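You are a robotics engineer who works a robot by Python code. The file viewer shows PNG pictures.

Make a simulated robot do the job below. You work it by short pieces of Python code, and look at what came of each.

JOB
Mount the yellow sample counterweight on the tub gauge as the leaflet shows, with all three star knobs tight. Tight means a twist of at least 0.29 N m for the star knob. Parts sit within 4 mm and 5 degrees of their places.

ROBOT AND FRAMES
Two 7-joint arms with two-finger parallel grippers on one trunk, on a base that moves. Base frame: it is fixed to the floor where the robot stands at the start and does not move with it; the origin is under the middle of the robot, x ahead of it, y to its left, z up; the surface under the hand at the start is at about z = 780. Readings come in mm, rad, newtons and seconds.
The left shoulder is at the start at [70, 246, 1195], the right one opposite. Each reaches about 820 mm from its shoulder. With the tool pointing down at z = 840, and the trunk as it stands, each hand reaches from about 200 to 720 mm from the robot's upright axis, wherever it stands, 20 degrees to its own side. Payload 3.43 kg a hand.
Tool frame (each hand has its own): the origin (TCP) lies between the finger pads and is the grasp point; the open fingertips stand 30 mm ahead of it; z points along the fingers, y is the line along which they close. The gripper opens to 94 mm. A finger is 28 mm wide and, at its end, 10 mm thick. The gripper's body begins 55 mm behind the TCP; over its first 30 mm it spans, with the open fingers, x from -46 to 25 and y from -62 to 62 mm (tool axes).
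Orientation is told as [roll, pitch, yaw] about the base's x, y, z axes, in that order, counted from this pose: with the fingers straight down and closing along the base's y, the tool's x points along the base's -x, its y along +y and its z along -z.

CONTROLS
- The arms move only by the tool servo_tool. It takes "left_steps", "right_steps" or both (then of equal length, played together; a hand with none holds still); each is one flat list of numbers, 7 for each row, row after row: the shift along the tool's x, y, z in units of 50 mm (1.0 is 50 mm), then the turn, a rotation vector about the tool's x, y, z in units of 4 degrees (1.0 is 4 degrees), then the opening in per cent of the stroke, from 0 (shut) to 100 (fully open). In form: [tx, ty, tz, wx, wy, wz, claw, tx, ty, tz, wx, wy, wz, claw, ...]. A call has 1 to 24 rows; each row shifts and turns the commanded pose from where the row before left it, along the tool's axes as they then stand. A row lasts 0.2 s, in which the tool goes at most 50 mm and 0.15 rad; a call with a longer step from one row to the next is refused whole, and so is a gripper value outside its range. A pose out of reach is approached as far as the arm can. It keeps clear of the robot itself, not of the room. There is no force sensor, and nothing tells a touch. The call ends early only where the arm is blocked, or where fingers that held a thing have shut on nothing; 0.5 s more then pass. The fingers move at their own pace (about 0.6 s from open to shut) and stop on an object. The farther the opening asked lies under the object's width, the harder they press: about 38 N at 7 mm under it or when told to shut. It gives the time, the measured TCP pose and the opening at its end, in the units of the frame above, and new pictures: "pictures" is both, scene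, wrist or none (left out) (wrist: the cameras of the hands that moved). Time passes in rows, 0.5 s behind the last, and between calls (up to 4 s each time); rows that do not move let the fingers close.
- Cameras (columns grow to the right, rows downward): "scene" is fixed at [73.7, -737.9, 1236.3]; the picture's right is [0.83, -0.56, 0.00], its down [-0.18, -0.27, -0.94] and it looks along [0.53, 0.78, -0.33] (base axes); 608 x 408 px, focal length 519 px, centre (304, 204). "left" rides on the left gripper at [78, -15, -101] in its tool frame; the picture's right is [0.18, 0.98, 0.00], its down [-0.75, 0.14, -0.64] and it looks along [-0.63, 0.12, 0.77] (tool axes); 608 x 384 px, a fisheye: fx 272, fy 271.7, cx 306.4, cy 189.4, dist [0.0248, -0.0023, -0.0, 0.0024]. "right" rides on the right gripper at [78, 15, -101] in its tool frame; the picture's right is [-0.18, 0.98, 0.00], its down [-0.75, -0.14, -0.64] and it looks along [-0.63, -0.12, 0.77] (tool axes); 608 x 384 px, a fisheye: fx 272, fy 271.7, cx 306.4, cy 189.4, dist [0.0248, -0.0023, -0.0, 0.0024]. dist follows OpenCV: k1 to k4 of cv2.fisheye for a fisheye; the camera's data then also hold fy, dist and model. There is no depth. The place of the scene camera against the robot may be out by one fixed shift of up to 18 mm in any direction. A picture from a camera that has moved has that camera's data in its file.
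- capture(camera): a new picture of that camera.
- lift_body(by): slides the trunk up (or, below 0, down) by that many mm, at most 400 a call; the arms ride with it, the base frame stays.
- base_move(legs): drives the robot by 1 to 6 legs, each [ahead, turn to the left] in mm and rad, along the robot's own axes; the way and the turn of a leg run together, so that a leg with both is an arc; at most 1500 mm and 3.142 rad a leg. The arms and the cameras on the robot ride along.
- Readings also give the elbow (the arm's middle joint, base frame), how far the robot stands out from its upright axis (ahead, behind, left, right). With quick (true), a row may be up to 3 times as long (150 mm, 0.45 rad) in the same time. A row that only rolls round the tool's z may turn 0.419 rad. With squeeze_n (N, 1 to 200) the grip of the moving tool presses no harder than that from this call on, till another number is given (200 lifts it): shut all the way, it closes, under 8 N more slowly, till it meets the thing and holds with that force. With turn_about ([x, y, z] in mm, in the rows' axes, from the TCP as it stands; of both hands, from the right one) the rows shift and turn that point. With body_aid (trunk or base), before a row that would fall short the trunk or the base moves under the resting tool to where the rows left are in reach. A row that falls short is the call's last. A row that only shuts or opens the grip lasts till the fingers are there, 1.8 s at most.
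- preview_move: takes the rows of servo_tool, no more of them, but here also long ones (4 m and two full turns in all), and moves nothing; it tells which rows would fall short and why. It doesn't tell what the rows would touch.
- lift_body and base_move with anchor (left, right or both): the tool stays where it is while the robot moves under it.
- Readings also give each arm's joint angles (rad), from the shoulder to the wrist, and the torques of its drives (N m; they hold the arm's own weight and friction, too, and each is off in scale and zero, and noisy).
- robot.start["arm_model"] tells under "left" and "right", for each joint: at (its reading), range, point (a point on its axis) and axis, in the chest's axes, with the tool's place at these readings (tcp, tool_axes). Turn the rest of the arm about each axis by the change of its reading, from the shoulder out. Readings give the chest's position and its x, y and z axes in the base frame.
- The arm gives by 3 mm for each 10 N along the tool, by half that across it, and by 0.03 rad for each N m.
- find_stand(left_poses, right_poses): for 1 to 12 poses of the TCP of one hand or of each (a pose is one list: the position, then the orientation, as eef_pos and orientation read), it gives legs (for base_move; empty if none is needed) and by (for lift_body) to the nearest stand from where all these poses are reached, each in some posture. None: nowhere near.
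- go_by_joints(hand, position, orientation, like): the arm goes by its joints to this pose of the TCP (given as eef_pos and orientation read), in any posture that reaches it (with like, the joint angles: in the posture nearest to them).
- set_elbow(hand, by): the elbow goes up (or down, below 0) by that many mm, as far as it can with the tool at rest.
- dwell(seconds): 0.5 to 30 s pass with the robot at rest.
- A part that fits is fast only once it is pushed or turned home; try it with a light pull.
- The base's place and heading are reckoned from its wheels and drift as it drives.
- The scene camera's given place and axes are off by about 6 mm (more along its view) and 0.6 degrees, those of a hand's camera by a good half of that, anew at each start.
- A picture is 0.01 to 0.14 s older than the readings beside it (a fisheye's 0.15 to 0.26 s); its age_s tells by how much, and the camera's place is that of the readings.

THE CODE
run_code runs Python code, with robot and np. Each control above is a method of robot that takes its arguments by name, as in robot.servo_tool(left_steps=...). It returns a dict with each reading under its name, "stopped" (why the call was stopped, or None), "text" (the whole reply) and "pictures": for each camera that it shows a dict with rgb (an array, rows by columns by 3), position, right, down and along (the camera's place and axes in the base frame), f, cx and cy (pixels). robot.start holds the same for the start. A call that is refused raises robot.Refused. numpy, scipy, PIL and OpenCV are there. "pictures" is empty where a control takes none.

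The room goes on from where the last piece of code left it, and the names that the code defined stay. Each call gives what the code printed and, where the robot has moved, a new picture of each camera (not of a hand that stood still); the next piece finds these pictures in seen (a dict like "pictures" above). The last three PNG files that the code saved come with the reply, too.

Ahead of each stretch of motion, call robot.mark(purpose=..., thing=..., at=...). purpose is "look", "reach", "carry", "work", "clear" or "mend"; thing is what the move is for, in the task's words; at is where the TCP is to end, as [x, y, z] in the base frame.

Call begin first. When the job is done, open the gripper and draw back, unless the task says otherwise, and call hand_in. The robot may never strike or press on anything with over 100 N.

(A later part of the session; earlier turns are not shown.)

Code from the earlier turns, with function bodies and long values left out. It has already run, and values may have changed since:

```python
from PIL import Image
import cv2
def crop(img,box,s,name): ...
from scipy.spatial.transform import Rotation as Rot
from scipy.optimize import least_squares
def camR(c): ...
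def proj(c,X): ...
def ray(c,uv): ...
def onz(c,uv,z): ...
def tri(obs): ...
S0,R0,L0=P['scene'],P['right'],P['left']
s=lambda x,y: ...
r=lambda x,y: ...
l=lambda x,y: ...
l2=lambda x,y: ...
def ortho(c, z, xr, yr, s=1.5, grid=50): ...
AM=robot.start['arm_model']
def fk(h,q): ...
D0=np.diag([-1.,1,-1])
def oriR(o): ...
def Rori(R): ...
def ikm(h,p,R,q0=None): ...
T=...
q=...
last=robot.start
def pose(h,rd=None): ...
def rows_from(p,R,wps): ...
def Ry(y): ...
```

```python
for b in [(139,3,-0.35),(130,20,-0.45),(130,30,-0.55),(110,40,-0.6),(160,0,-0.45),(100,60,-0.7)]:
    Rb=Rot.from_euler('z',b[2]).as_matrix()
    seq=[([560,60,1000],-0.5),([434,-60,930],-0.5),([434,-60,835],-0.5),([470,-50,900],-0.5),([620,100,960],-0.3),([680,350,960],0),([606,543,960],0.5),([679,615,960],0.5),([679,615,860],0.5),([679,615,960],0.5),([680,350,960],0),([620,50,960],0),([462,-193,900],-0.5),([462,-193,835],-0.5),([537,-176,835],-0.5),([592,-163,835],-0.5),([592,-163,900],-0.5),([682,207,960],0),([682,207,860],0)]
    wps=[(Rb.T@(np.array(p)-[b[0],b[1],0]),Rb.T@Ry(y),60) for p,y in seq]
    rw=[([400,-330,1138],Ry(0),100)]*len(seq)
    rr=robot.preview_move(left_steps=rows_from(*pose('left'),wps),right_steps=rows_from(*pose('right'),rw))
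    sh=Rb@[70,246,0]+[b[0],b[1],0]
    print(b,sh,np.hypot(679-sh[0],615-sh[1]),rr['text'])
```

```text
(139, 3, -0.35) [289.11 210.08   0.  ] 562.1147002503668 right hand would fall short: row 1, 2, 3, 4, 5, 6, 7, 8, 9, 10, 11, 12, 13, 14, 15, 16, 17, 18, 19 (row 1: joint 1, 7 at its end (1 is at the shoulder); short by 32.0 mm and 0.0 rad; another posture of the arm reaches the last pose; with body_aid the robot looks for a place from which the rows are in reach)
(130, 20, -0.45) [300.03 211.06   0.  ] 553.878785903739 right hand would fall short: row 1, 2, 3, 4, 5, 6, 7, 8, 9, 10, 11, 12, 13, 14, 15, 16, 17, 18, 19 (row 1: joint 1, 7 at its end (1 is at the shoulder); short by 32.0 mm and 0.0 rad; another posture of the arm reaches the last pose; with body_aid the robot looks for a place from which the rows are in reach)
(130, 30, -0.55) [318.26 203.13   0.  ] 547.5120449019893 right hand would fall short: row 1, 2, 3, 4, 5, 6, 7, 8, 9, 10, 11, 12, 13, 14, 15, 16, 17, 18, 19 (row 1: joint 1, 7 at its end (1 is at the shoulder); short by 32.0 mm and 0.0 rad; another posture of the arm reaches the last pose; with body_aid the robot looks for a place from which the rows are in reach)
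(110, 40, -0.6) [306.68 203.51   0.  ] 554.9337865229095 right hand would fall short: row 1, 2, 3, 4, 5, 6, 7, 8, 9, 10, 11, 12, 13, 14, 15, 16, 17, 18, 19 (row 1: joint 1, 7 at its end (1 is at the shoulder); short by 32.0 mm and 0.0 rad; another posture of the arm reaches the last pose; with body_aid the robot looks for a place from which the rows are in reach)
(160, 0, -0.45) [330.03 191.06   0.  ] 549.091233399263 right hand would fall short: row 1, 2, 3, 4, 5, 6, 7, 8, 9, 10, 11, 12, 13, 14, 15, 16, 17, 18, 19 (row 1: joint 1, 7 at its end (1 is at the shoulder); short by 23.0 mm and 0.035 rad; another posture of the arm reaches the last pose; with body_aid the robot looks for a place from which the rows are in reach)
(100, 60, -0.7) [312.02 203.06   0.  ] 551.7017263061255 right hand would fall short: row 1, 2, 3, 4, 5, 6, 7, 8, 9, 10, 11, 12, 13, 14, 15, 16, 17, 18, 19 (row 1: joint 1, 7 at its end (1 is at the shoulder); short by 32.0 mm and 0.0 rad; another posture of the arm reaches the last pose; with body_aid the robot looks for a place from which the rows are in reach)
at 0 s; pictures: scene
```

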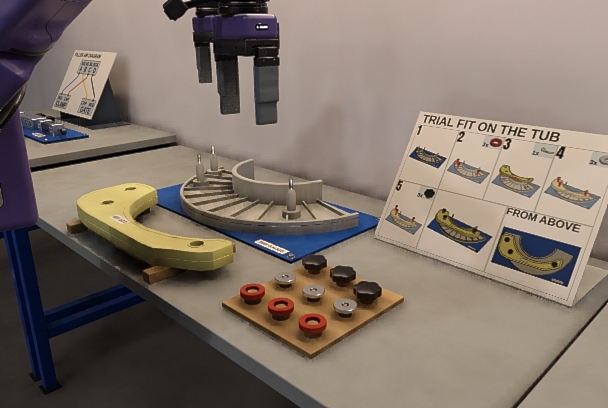

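```python
for tg,y in [([440,-320,1120],-0.5),([430,-330,1100],-0.6),([450,-310,1138],-0.5)]:
    print(tg,robot.preview_move(right_steps=rows_from(*pose('right'),[(tg,Ry(y),100)]))['text'])
robot.mark(purpose='reach',thing='red ring',at=[737,15,1142])
last=robot.base_move(legs=[[105,0],[35,-0.42]])
print(last['text'])
```

```text
[440, -320, 1120] every row is in reach
[430, -330, 1100] every row is in reach
[450, -310, 1138] every row is in reach
time_s: 3.1
left_eef_pos: [739.4, 19.8, 1143.3]
left_orientation: [0.0, 0.0, -0.411]
left_finger_gap: 94.3
left_joint angles: [2.697, 0.122, 0.061, 1.552, 0.236, -1.363, 0.449]
left_joint torques: [14.24, -1.39, 1.97, -6.97, 0.14, 0.08, 0.07]
left_elbow: [454.3, 161.1, 1442.1]
right_eef_pos: [469.7, -273.1, 1138.5]
right_orientation: [0.001, 0.001, -0.411]
right_finger_gap: 93.9
right_joint angles: [2.423, 0.648, 1.066, 2.004, 1.696, 1.665, -2.522]
right_joint torques: [12.06, 0.37, 6.21, -4.11, -0.13, -0.16, 0.06]
right_elbow: [204.7, -471.6, 1372.5]
trunk travel left (down, up): [-775.0, 65.0]
robot x, y, heading: [137.1, -8.9, -0.41]
stands out: [593.0, 272.0, 333.0, 474.0]
chest position: [139.7, -7.7, 1194.8]
chest axes: [[0.9164, -0.4002, 0.0001], [0.4002, 0.9164, -0.0003], [0.0, 0.0004, 1.0]]
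at 3 s; pictures: scene, right, left
```

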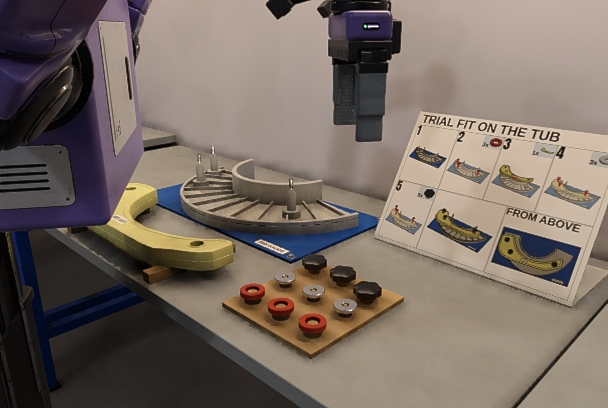

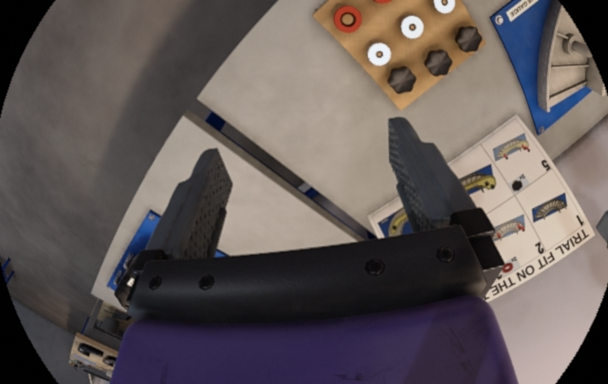

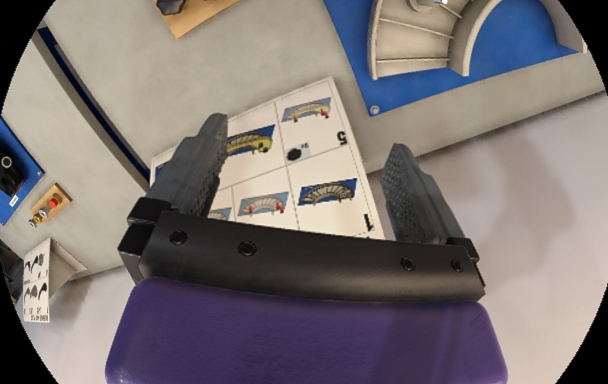

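```python
from scipy.interpolate import CubicSpline, PchipInterpolator
from scipy.spatial.transform import Slerp
LOG=[]
epoch=1
def logpic(c,h,rd,tag=''):
    p,R=pose(h,rd); LOG.append(dict(c=c,h=h,p=p,R=R,gap=rd[h+'_finger_gap'],tag=tag,epoch=epoch,q=rd[h+'_joint angles'])); return len(LOG)-1
epoch=0;logpic(L0,'left',robot.start,'start');epoch=1
logpic(seen['left'],'left',last,'afterbase'); R1=seen['right'];S1=seen['scene']
CMD={h:pose(h) for h in ('left','right')}; GR={'left':100.,'right':100.}
def mkpath(p0,R0,via,R1,g0,g1,vmax=42,blend=60,nmin=3,rspan=(0,1),gspan=(0,0.7),wmax=0.13,ease=True):
    pts=[np.array(p0,float)]+[np.array(v,float) for v in via]
    dense=[pts[0]]
    for i in range(1,len(pts)-1):
        a,b,c=pts[i-1],pts[i],pts[i+1]
        la,lc=np.linalg.norm(a-b),np.linalg.norm(c-b)
        da=min(blend,la*(0.5 if i>1 else 0.6));dc=min(blend,lc*(0.5 if i<len(pts)-2 else 0.6))
        A=b+(a-b)/la*da;C=b+(c-b)/lc*dc
        for t in np.linspace(0,1,15): dense.append((1-t)**2*A+2*t*(1-t)*b+t*t*C)
    dense.append(pts[-1]);dense=np.array(dense)
    sl=np.r_[0,np.cumsum(np.linalg.norm(np.diff(dense,axis=0),axis=1)+1e-9)];L=sl[-1]
    ang=Rot.from_matrix(R0.T@R1).magnitude()
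    sp=Slerp([0,1],Rot.from_matrix([R0,R1]))
    n=nmin
    while True:
        w=np.minimum(1,np.minimum(np.arange(n)+0.8,n-1-np.arange(n)+0.6)/2.5) if ease else np.ones(n)
        u=np.cumsum(w)/w.sum();du=w.max()/w.sum()
        if du*L<=vmax and du*ang/(rspan[1]-rspan[0])<=wmax: break
        n+=1
    out=[]
    for x in u:
        p=np.array([np.interp(x*L,sl,dense[:,k]) for k in range(3)])
        out.append((p,sp(np.clip((x-rspan[0])/(rspan[1]-rspan[0]),0,1)).as_matrix(),g0+(g1-g0)*np.clip((x-gspan[0])/(gspan[1]-gspan[0]),0,1)))
    return out
def play(wps,h='left',other=None,**kw):
    global last
    for i in range(0,len(wps),24):
        ch=wps[i:i+24];a={h+'_steps':rows_from(*CMD[h],ch)}
        if other is not None: a['right_steps']=rows_from(*CMD['right'],other[i:i+24])
        last=robot.servo_tool(**a,**kw)
        CMD[h]=(np.array(ch[-1][0],float),ch[-1][1]);GR[h]=ch[-1][2]
        if other is not None: o=other[i:i+24][-1];CMD['right']=(o[0],o[1]);GR['right']=o[2]
        extra=[k for k in last if k not in robot.start]
        if last['stopped'] or extra: print('!!',last['stopped'],{k:last[k] for k in extra})
        if last['stopped']: break
    return last
def st(h='left'):
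    p,R=pose(h)
    print('t',last['time_s'],'pos',p,'ori',last[h+'_orientation'],'err',p-CMD[h][0],'rerr mrad',1000*Rot.from_matrix(R@CMD[h][1].T).as_rotvec(),'gap',last[h+'_finger_gap'],'\n  q',last[h+'_joint angles'],'tau',last[h+'_joint torques'])
def go(via,yaw=None,g=None,h='left',R=None,skw={},**kw):
    R1=R if R is not None else (CMD[h][1] if yaw is None else Ry(yaw))
    w=mkpath(*CMD[h],via,R1,GR[h],GR[h] if g is None else g,**kw)
    play(w,h,**skw);st(h)
def snap(tag='',h='left'):
    global last
    r=robot.capture(camera=h)
    if h+'_eef_pos' in r: last=r
    i=logpic(r['pictures'][h],h,last,tag);print('pic',i,tag);return i
wl=mkpath(*CMD['left'],[[620,-20,1080],[490,-55,990]],Ry(-0.41),100,80,vmax=40)
Rb=Rot.from_euler('z',-0.411).as_matrix()
wr=mkpath(*CMD['right'],[Rb@[440,-320,1120]+[139.7,-7.7,0]],Ry(-0.91),100,100,nmin=len(wl))
print(len(wl),len(wr))
print(robot.preview_move(left_steps=rows_from(*CMD['left'],wl),right_steps=rows_from(*CMD['right'],wr))['text'])
robot.mark(purpose='reach',thing='red ring',at=[434,-60,838])
play(wl,other=wr);st();st('right')
rr=robot.capture(camera='left');print(rr['text'],rr.keys())
snap('tray high')
```

```text
10 10
every row is in reach
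!! None {"left joints allow a turn about the tool's z of": [5.061, -0.873], "right joints allow a turn about the tool's z of": [5.585, -0.349]}
t 5.6 pos [488.7 -54.9 989.1] ori [0.002, -0.002, -0.41] err [-1.3  0.1 -0.9] rerr mrad [ 1.04 -2.63  0.  ] gap 74.0 
  q [2.855, -0.161, 0.485, 2.316, 0.15, -0.572, 0.651] tau [7.93, 5.12, 1.14, -4.06, 0.09, 0.14, 0.13]
t 5.6 pos [ 414.7 -477.  1119.6] ori [-0.003, 0.003, -0.908] err [-0.51 -0.16 -0.4 ] rerr mrad [0.52 4.21 2.  ] gap 93.9 
  q [2.655, 1.124, 0.67, 1.976, 1.388, 1.871, -2.595] tau [11.01, -7.3, 7.36, -2.89, -0.17, -0.08, 0.02]
taken dict_keys(['stopped', 'text', 'taken', 'pictures'])
pic 2 tray high
at 6 s; pictures: scene, right, left
```

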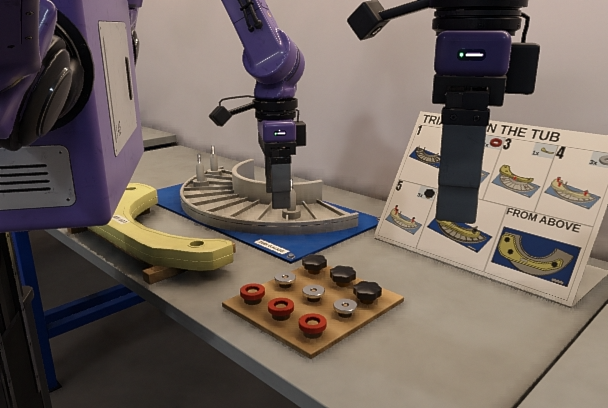

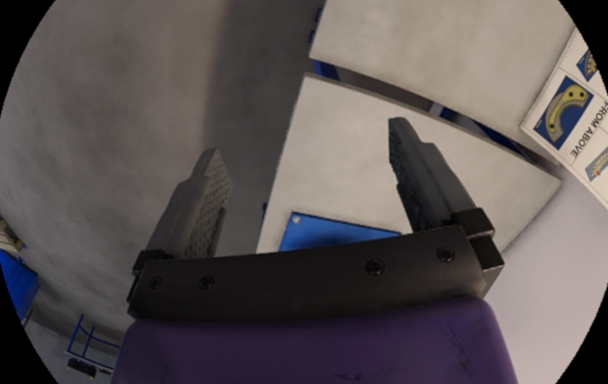

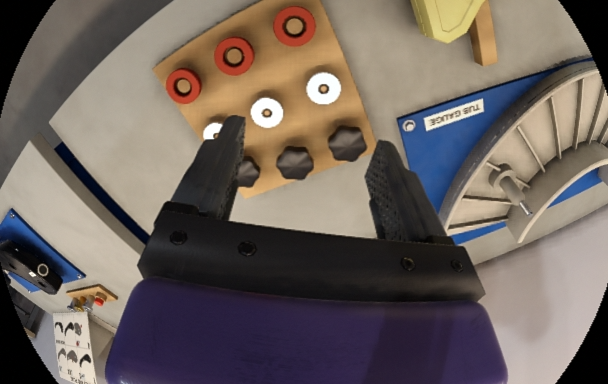

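```python
from scipy.ndimage import map_coordinates, gaussian_filter1d
def chanimg(c,ch):
    a=np.asarray(c['rgb']).astype(float)
    if ch=='red': return a[...,0]-1.4*a[...,1]
    if ch=='R': return a[...,0]
    if ch=='G': return a[...,1]
    if ch=='B': return a[...,2]
    if ch=='yel': return (a[...,0]+a[...,1])/2-a[...,2]
    return a.mean(2)
def edges(c,X,r,ch,sign,w=3,angs=None,thr=0.35):
    im=chanimg(c,ch);angs=np.radians(np.arange(0,360,5) if angs is None else np.array(angs))
    rs=np.linspace(r-w,r+w,61);E=[];G=[]
    for a in angs:
        Xs=np.array(X)+np.c_[rs*np.cos(a),rs*np.sin(a),0*rs];uv=proj(c,Xs)
        if uv.min()<1 or uv[:,0].max()>im.shape[1]-1 or uv[:,1].max()>im.shape[0]-1: continue
        v=map_coordinates(im,[uv[:,1]-.5,uv[:,0]-.5],order=1)
        pl=np.linalg.norm(uv[-1]-uv[0])/60
        g=gaussian_filter1d(v,max(1,0.6/pl),order=1,mode='nearest')/pl;g=g*sign if sign else abs(g)
        i=np.argmax(g)
        if 2<i<58: E.append(uv[i]);G.append(g[i])
    E=np.array(E);G=np.array(G)
    return E[G>thr*np.median(G)]
def fitcirc(c,X,r,ch,sign,w=3,angs=None,fixr=False,it=3):
    X=np.array(X,float)
    for k in range(it):
        E=edges(c,X,r,ch,sign,w if k<it-1 else min(w,2.5),angs);W=onz(c,E,X[2])
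        f=lambda p:np.hypot(W[:,0]-p[0],W[:,1]-p[1])-(r if fixr else p[2])
        o=least_squares(f,[X[0],X[1],r],loss='cauchy',f_scale=0.3);X[:2]=o.x[:2]
        if not fixr:r=o.x[2]
    return X,r,E,np.median(abs(o.fun))
def circ(X,r,n=72):
    a=np.linspace(0,2*np.pi,n);return np.array(X)+np.c_[r*np.cos(a),r*np.sin(a),0*a]
def show(c,box,s,name,curves=[],dots=[],gamma=1):
    im=Image.fromarray((255*(np.asarray(c['rgb'])/255.)**gamma).astype(np.uint8)).crop(box);im=np.array(im.resize((int(im.width*s),int(im.height*s)),Image.BICUBIC))
    cols=[(0,255,0),(0,255,255),(255,0,255),(255,255,0),(0,120,255)]
    for i,C in enumerate(curves):
        uv=(proj(c,C)-box[:2])*s
        if len(uv)==1: cv2.drawMarker(im,tuple(int(x) for x in uv[0]),cols[i%5],0,10,1)
        else: cv2.polylines(im,[np.round(uv).astype(np.int32)],False,cols[i%5],1)
    for E in dots:
        for e in (np.array(E)-box[:2])*s: cv2.circle(im,(int(e[0]),int(e[1])),1,(0,255,0),-1)
    Image.fromarray(im).save(name)
c=LOG[2]['c'];cv=[];dt=[]
for n,uv,z,r_,ch,sg in [('r1',(294,26),815,11,'red',1),('r2',(234,56),815,11,'red',1),('r3',(183,86),815,11,'red',1),('r1',(294,26),815,20,'red',-1),('r2',(234,56),815,20,'red',-1),('r3',(183,86),815,20,'red',-1),('w1',(323,88),808,18,'B',-1),('w2',(266,112),808,18,'B',-1)]:
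    X,r_,E,e=fitcirc(c,onz(c,uv,z)[0],r_,ch,sg);print(n,X,r_,e);dt.append(E)
show(c,(145,0,385,200),5,'a.png',dots=dt)
show(S1,(215,245,410,365),7,'b.png')
```

```text
r1 [437.85 -53.12 815.  ] 10.537956578006067 0.09280573986037233
r2 [ 451.46 -120.26  815.  ] 9.674559212847413 0.25396771531264406
r3 [ 464.18 -185.2   815.  ] 8.28362162177375 0.10363414081514666
r1 [437.95 -53.35 815.  ] 20.333072695054163 0.08469865238359553
r2 [ 451.14 -119.45  815.  ] 20.82580755221908 0.2624924475442363
r3 [ 464.35 -186.02  815.  ] 21.289410332223945 0.43669400706702355
w1 [510.74 -39.32 808.  ] 18.34592942279525 0.14745786488076895
w2 [ 524.39 -107.07  808.  ] 18.435684612482017 0.17127763464257661
at 6 s; pictures: a.png, b.png
```

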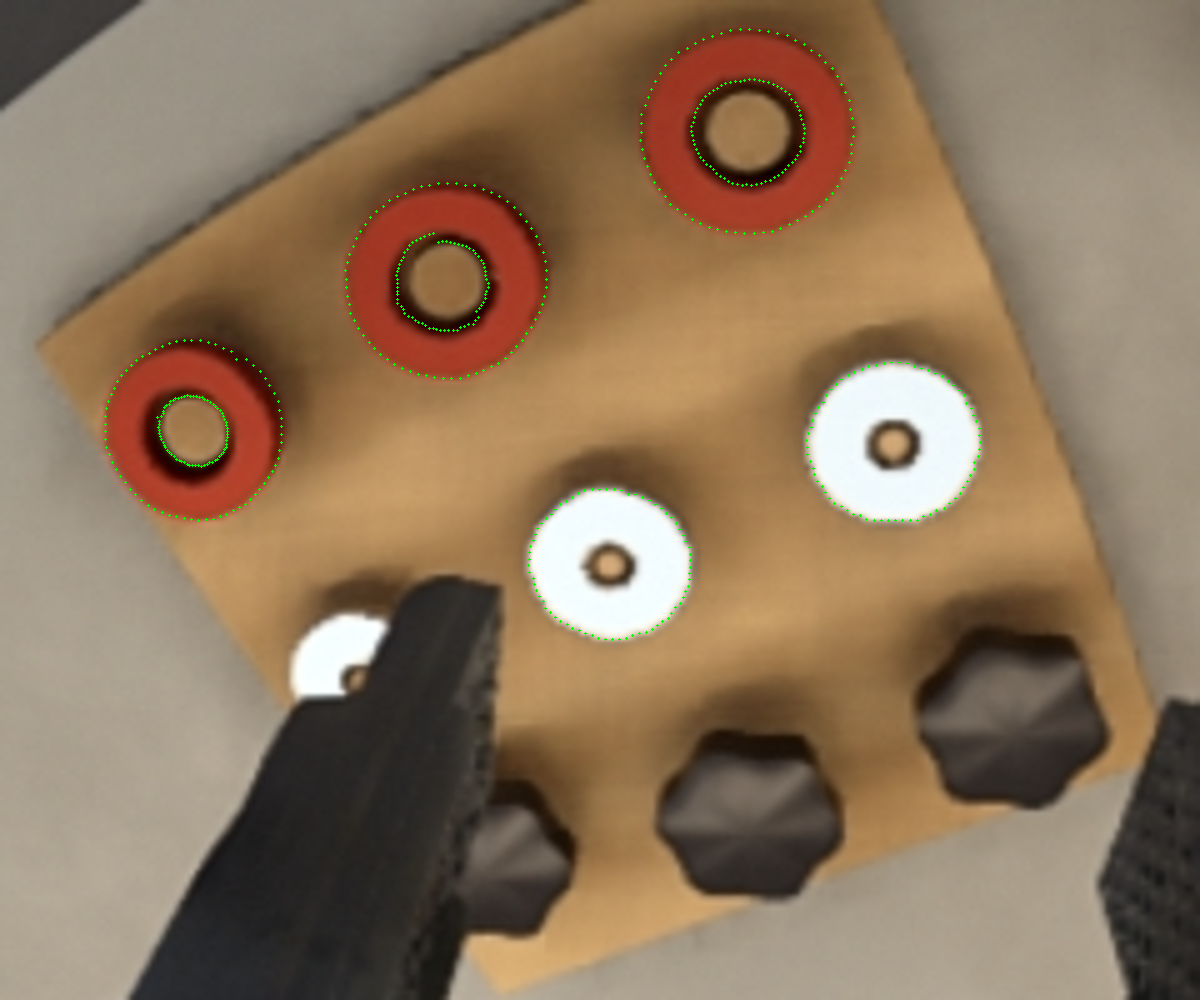

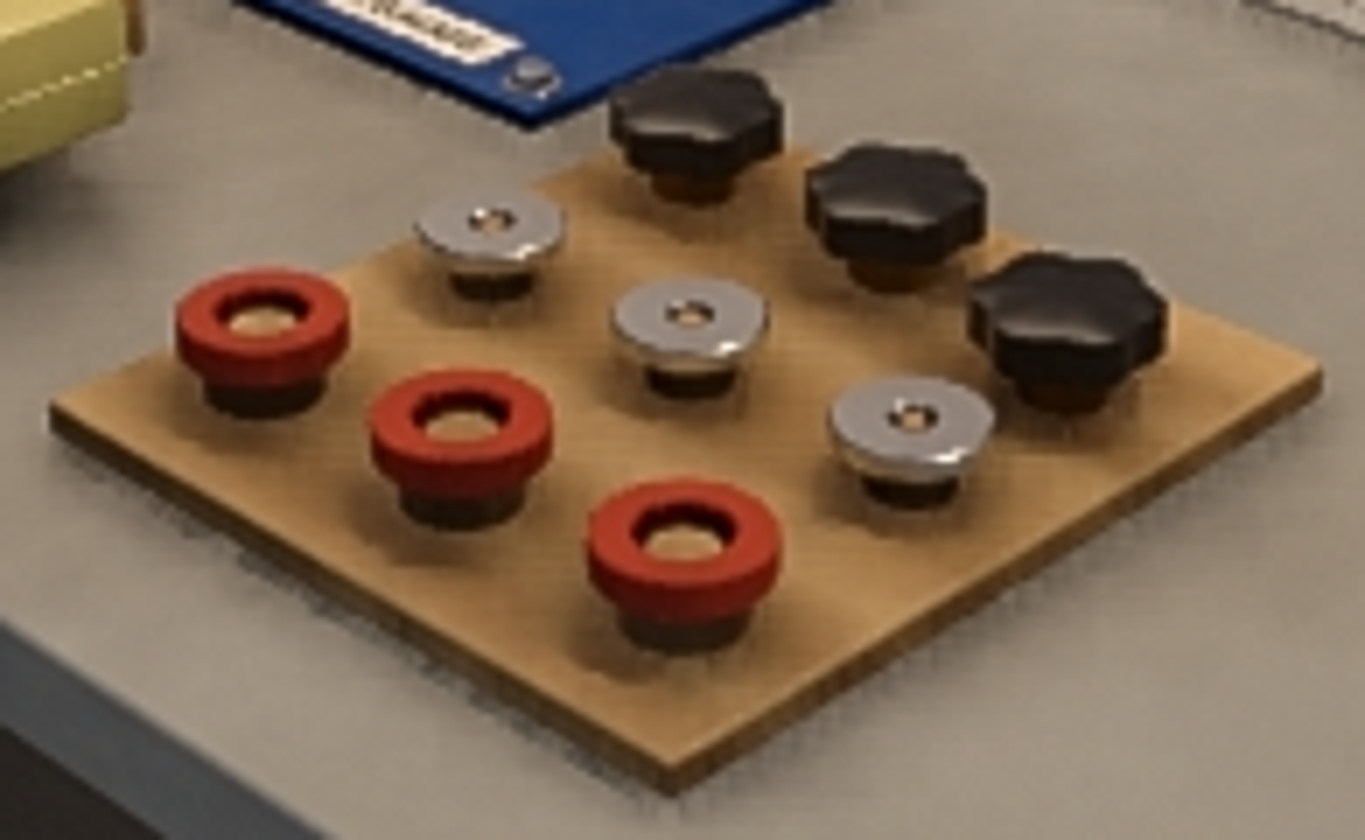

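```python
def play(wps,h='left',other=None,**kw):
    global last
    for i in range(0,len(wps),24):
        ch=wps[i:i+24];a={h+'_steps':rows_from(*CMD[h],ch)}
        if other is not None: a['right_steps']=rows_from(*CMD['right'],other[i:i+24])
        last=robot.servo_tool(**a,**kw)
        CMD[h]=(np.array(ch[-1][0],float),ch[-1][1]);GR[h]=ch[-1][2]
        if other is not None: o=other[i:i+24][-1];CMD['right']=(o[0],o[1]);GR['right']=o[2]
        extra=[k for k in last if k not in robot.start and 'allow a turn' not in k]
        if last['stopped'] or extra: print('!!',last['stopped'],{k:last[k] for k in extra})
        if last['stopped']: st(h); raise RuntimeError('stopped')
    return last
go([[442,-53,920],[438,-53,880]],g=68,vmax=35)
snap('r1 hover')
```

```text
t 8.4 pos [436.2 -53.2 879.6] ori [0.0, 0.001, -0.411] err [-1.8 -0.2 -0.4] rerr mrad [ 0.4   0.92 -1.  ] gap 64.1 
  q [2.405, -0.154, 0.569, 2.328, -1.126, -0.333, 1.808] tau [10.83, 3.63, 2.9, -1.38, 0.18, 0.14, 0.15]
pic 3 r1 hover
at 8 s; pictures: scene, left
```

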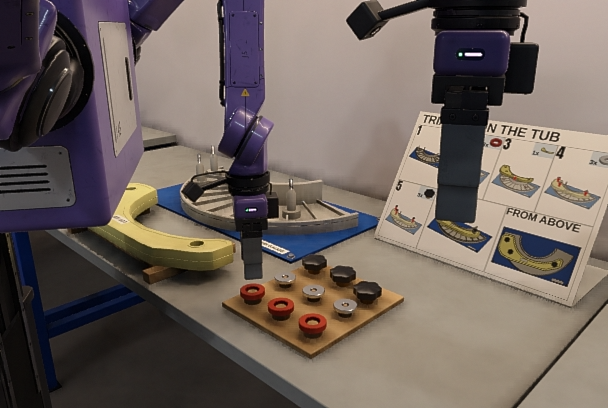

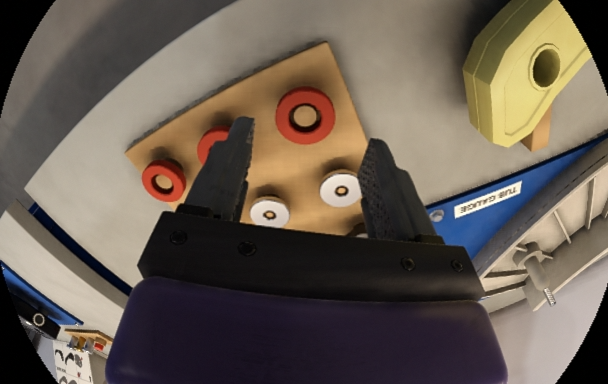

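```python
c=LOG[3]['c'];p,R=LOG[3]['p'],LOG[3]['R'];g=LOG[3]['gap']
print('cam in tool',[ (L['R'].T@(L['c']['position']-L['p'])) for L in LOG]); print(camR(c)@R)
def fing(p,R,g):
    return [p+np.array([[14,sg*g/2,-20],[14,sg*g/2,30],[-14,sg*g/2,30],[-14,sg*g/2,-20]])@R.T for sg in (1,-1)]
show(c,(120,30,450,250),4.5,'a.png',curves=fing(p,R,g),gamma=0.7)
show(c,(408,10,608,320),4,'b.png')
show(seen['scene'],(190,160,330,330),7,'c.png',curves=fing(p,R,g))
S3=seen['scene']
```

```text
cam in tool [array([ 78.9 , -14.1 , -99.84]), array([  79.71,  -14.34, -100.  ]), array([  77.74,  -12.63, -100.98]), array([ 78.75, -13.77, -99.02])]
[[ 0.18  0.98  0.  ]
 [-0.75  0.14 -0.64]
 [-0.63  0.12  0.77]]
at 8 s; pictures: a.png, b.png, c.png
```

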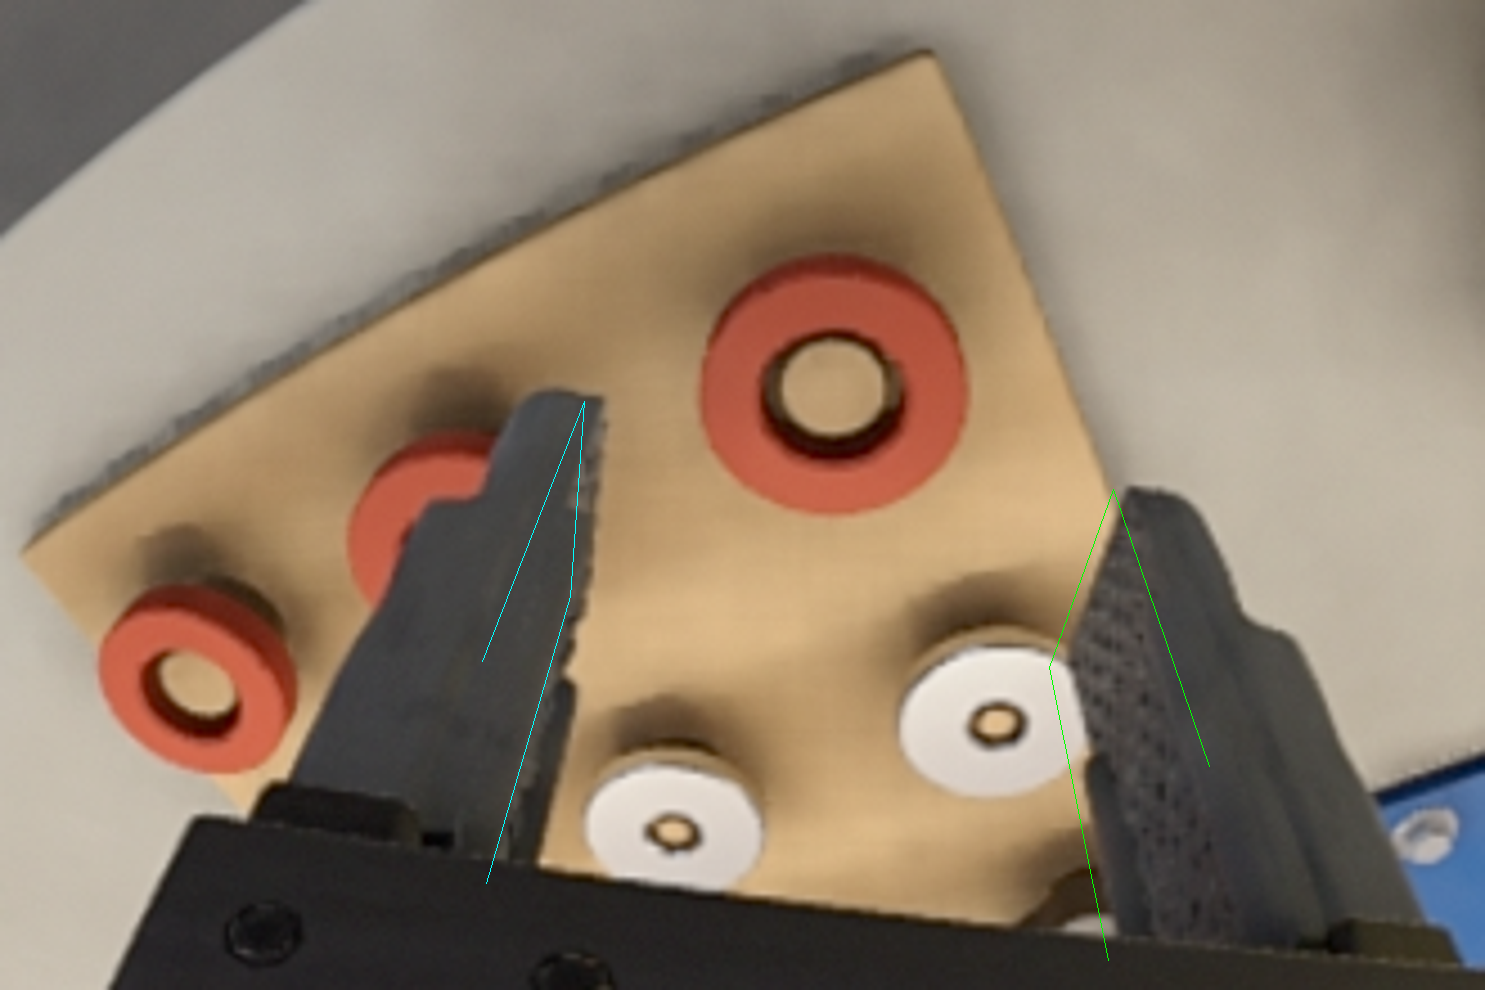

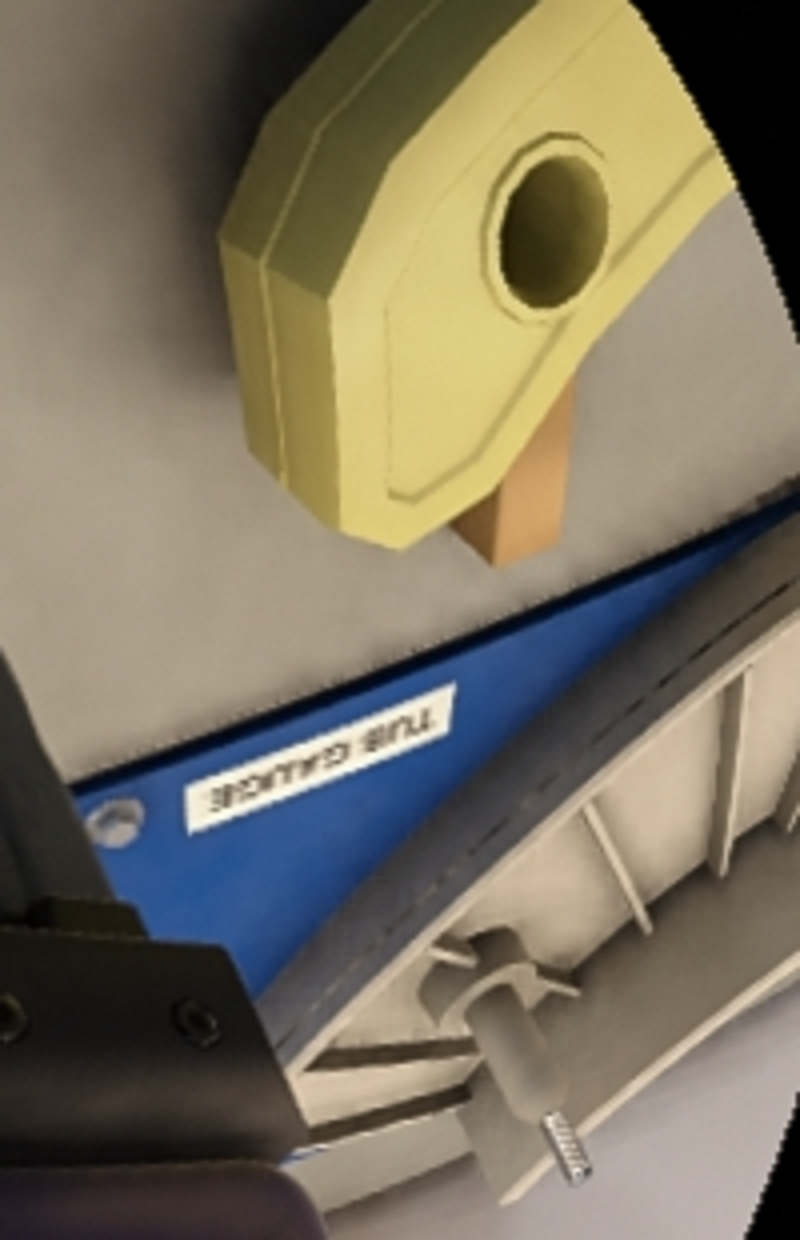

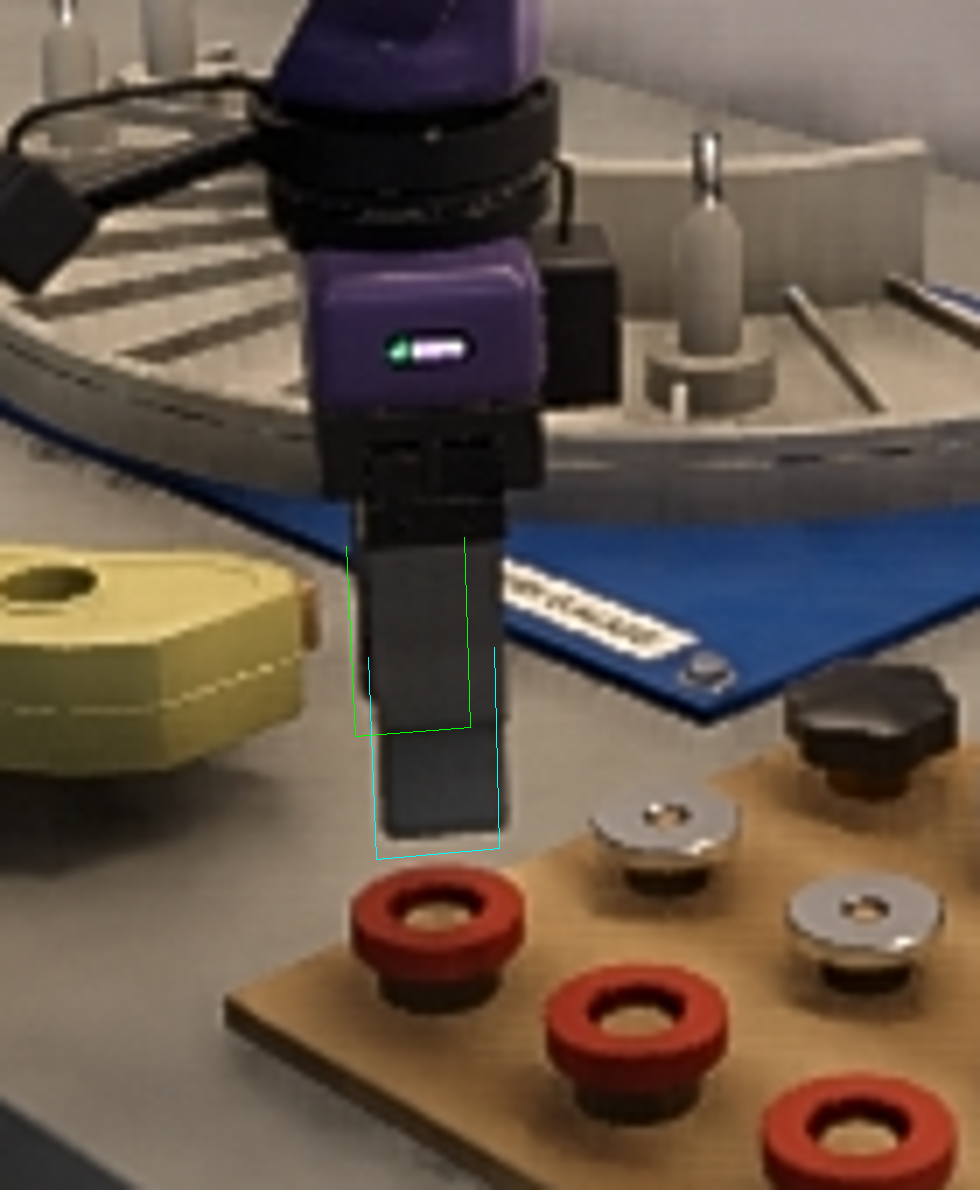

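```python
show(LOG[2]['c'],(358,0,608,260),5,'a.png')
show(LOG[1]['c'],(140,0,608,130),3.3,'b.png')
show(R1,(300,0,608,150),5,'c.png')
```

```text
at 8 s; pictures: a.png, b.png, c.png
```

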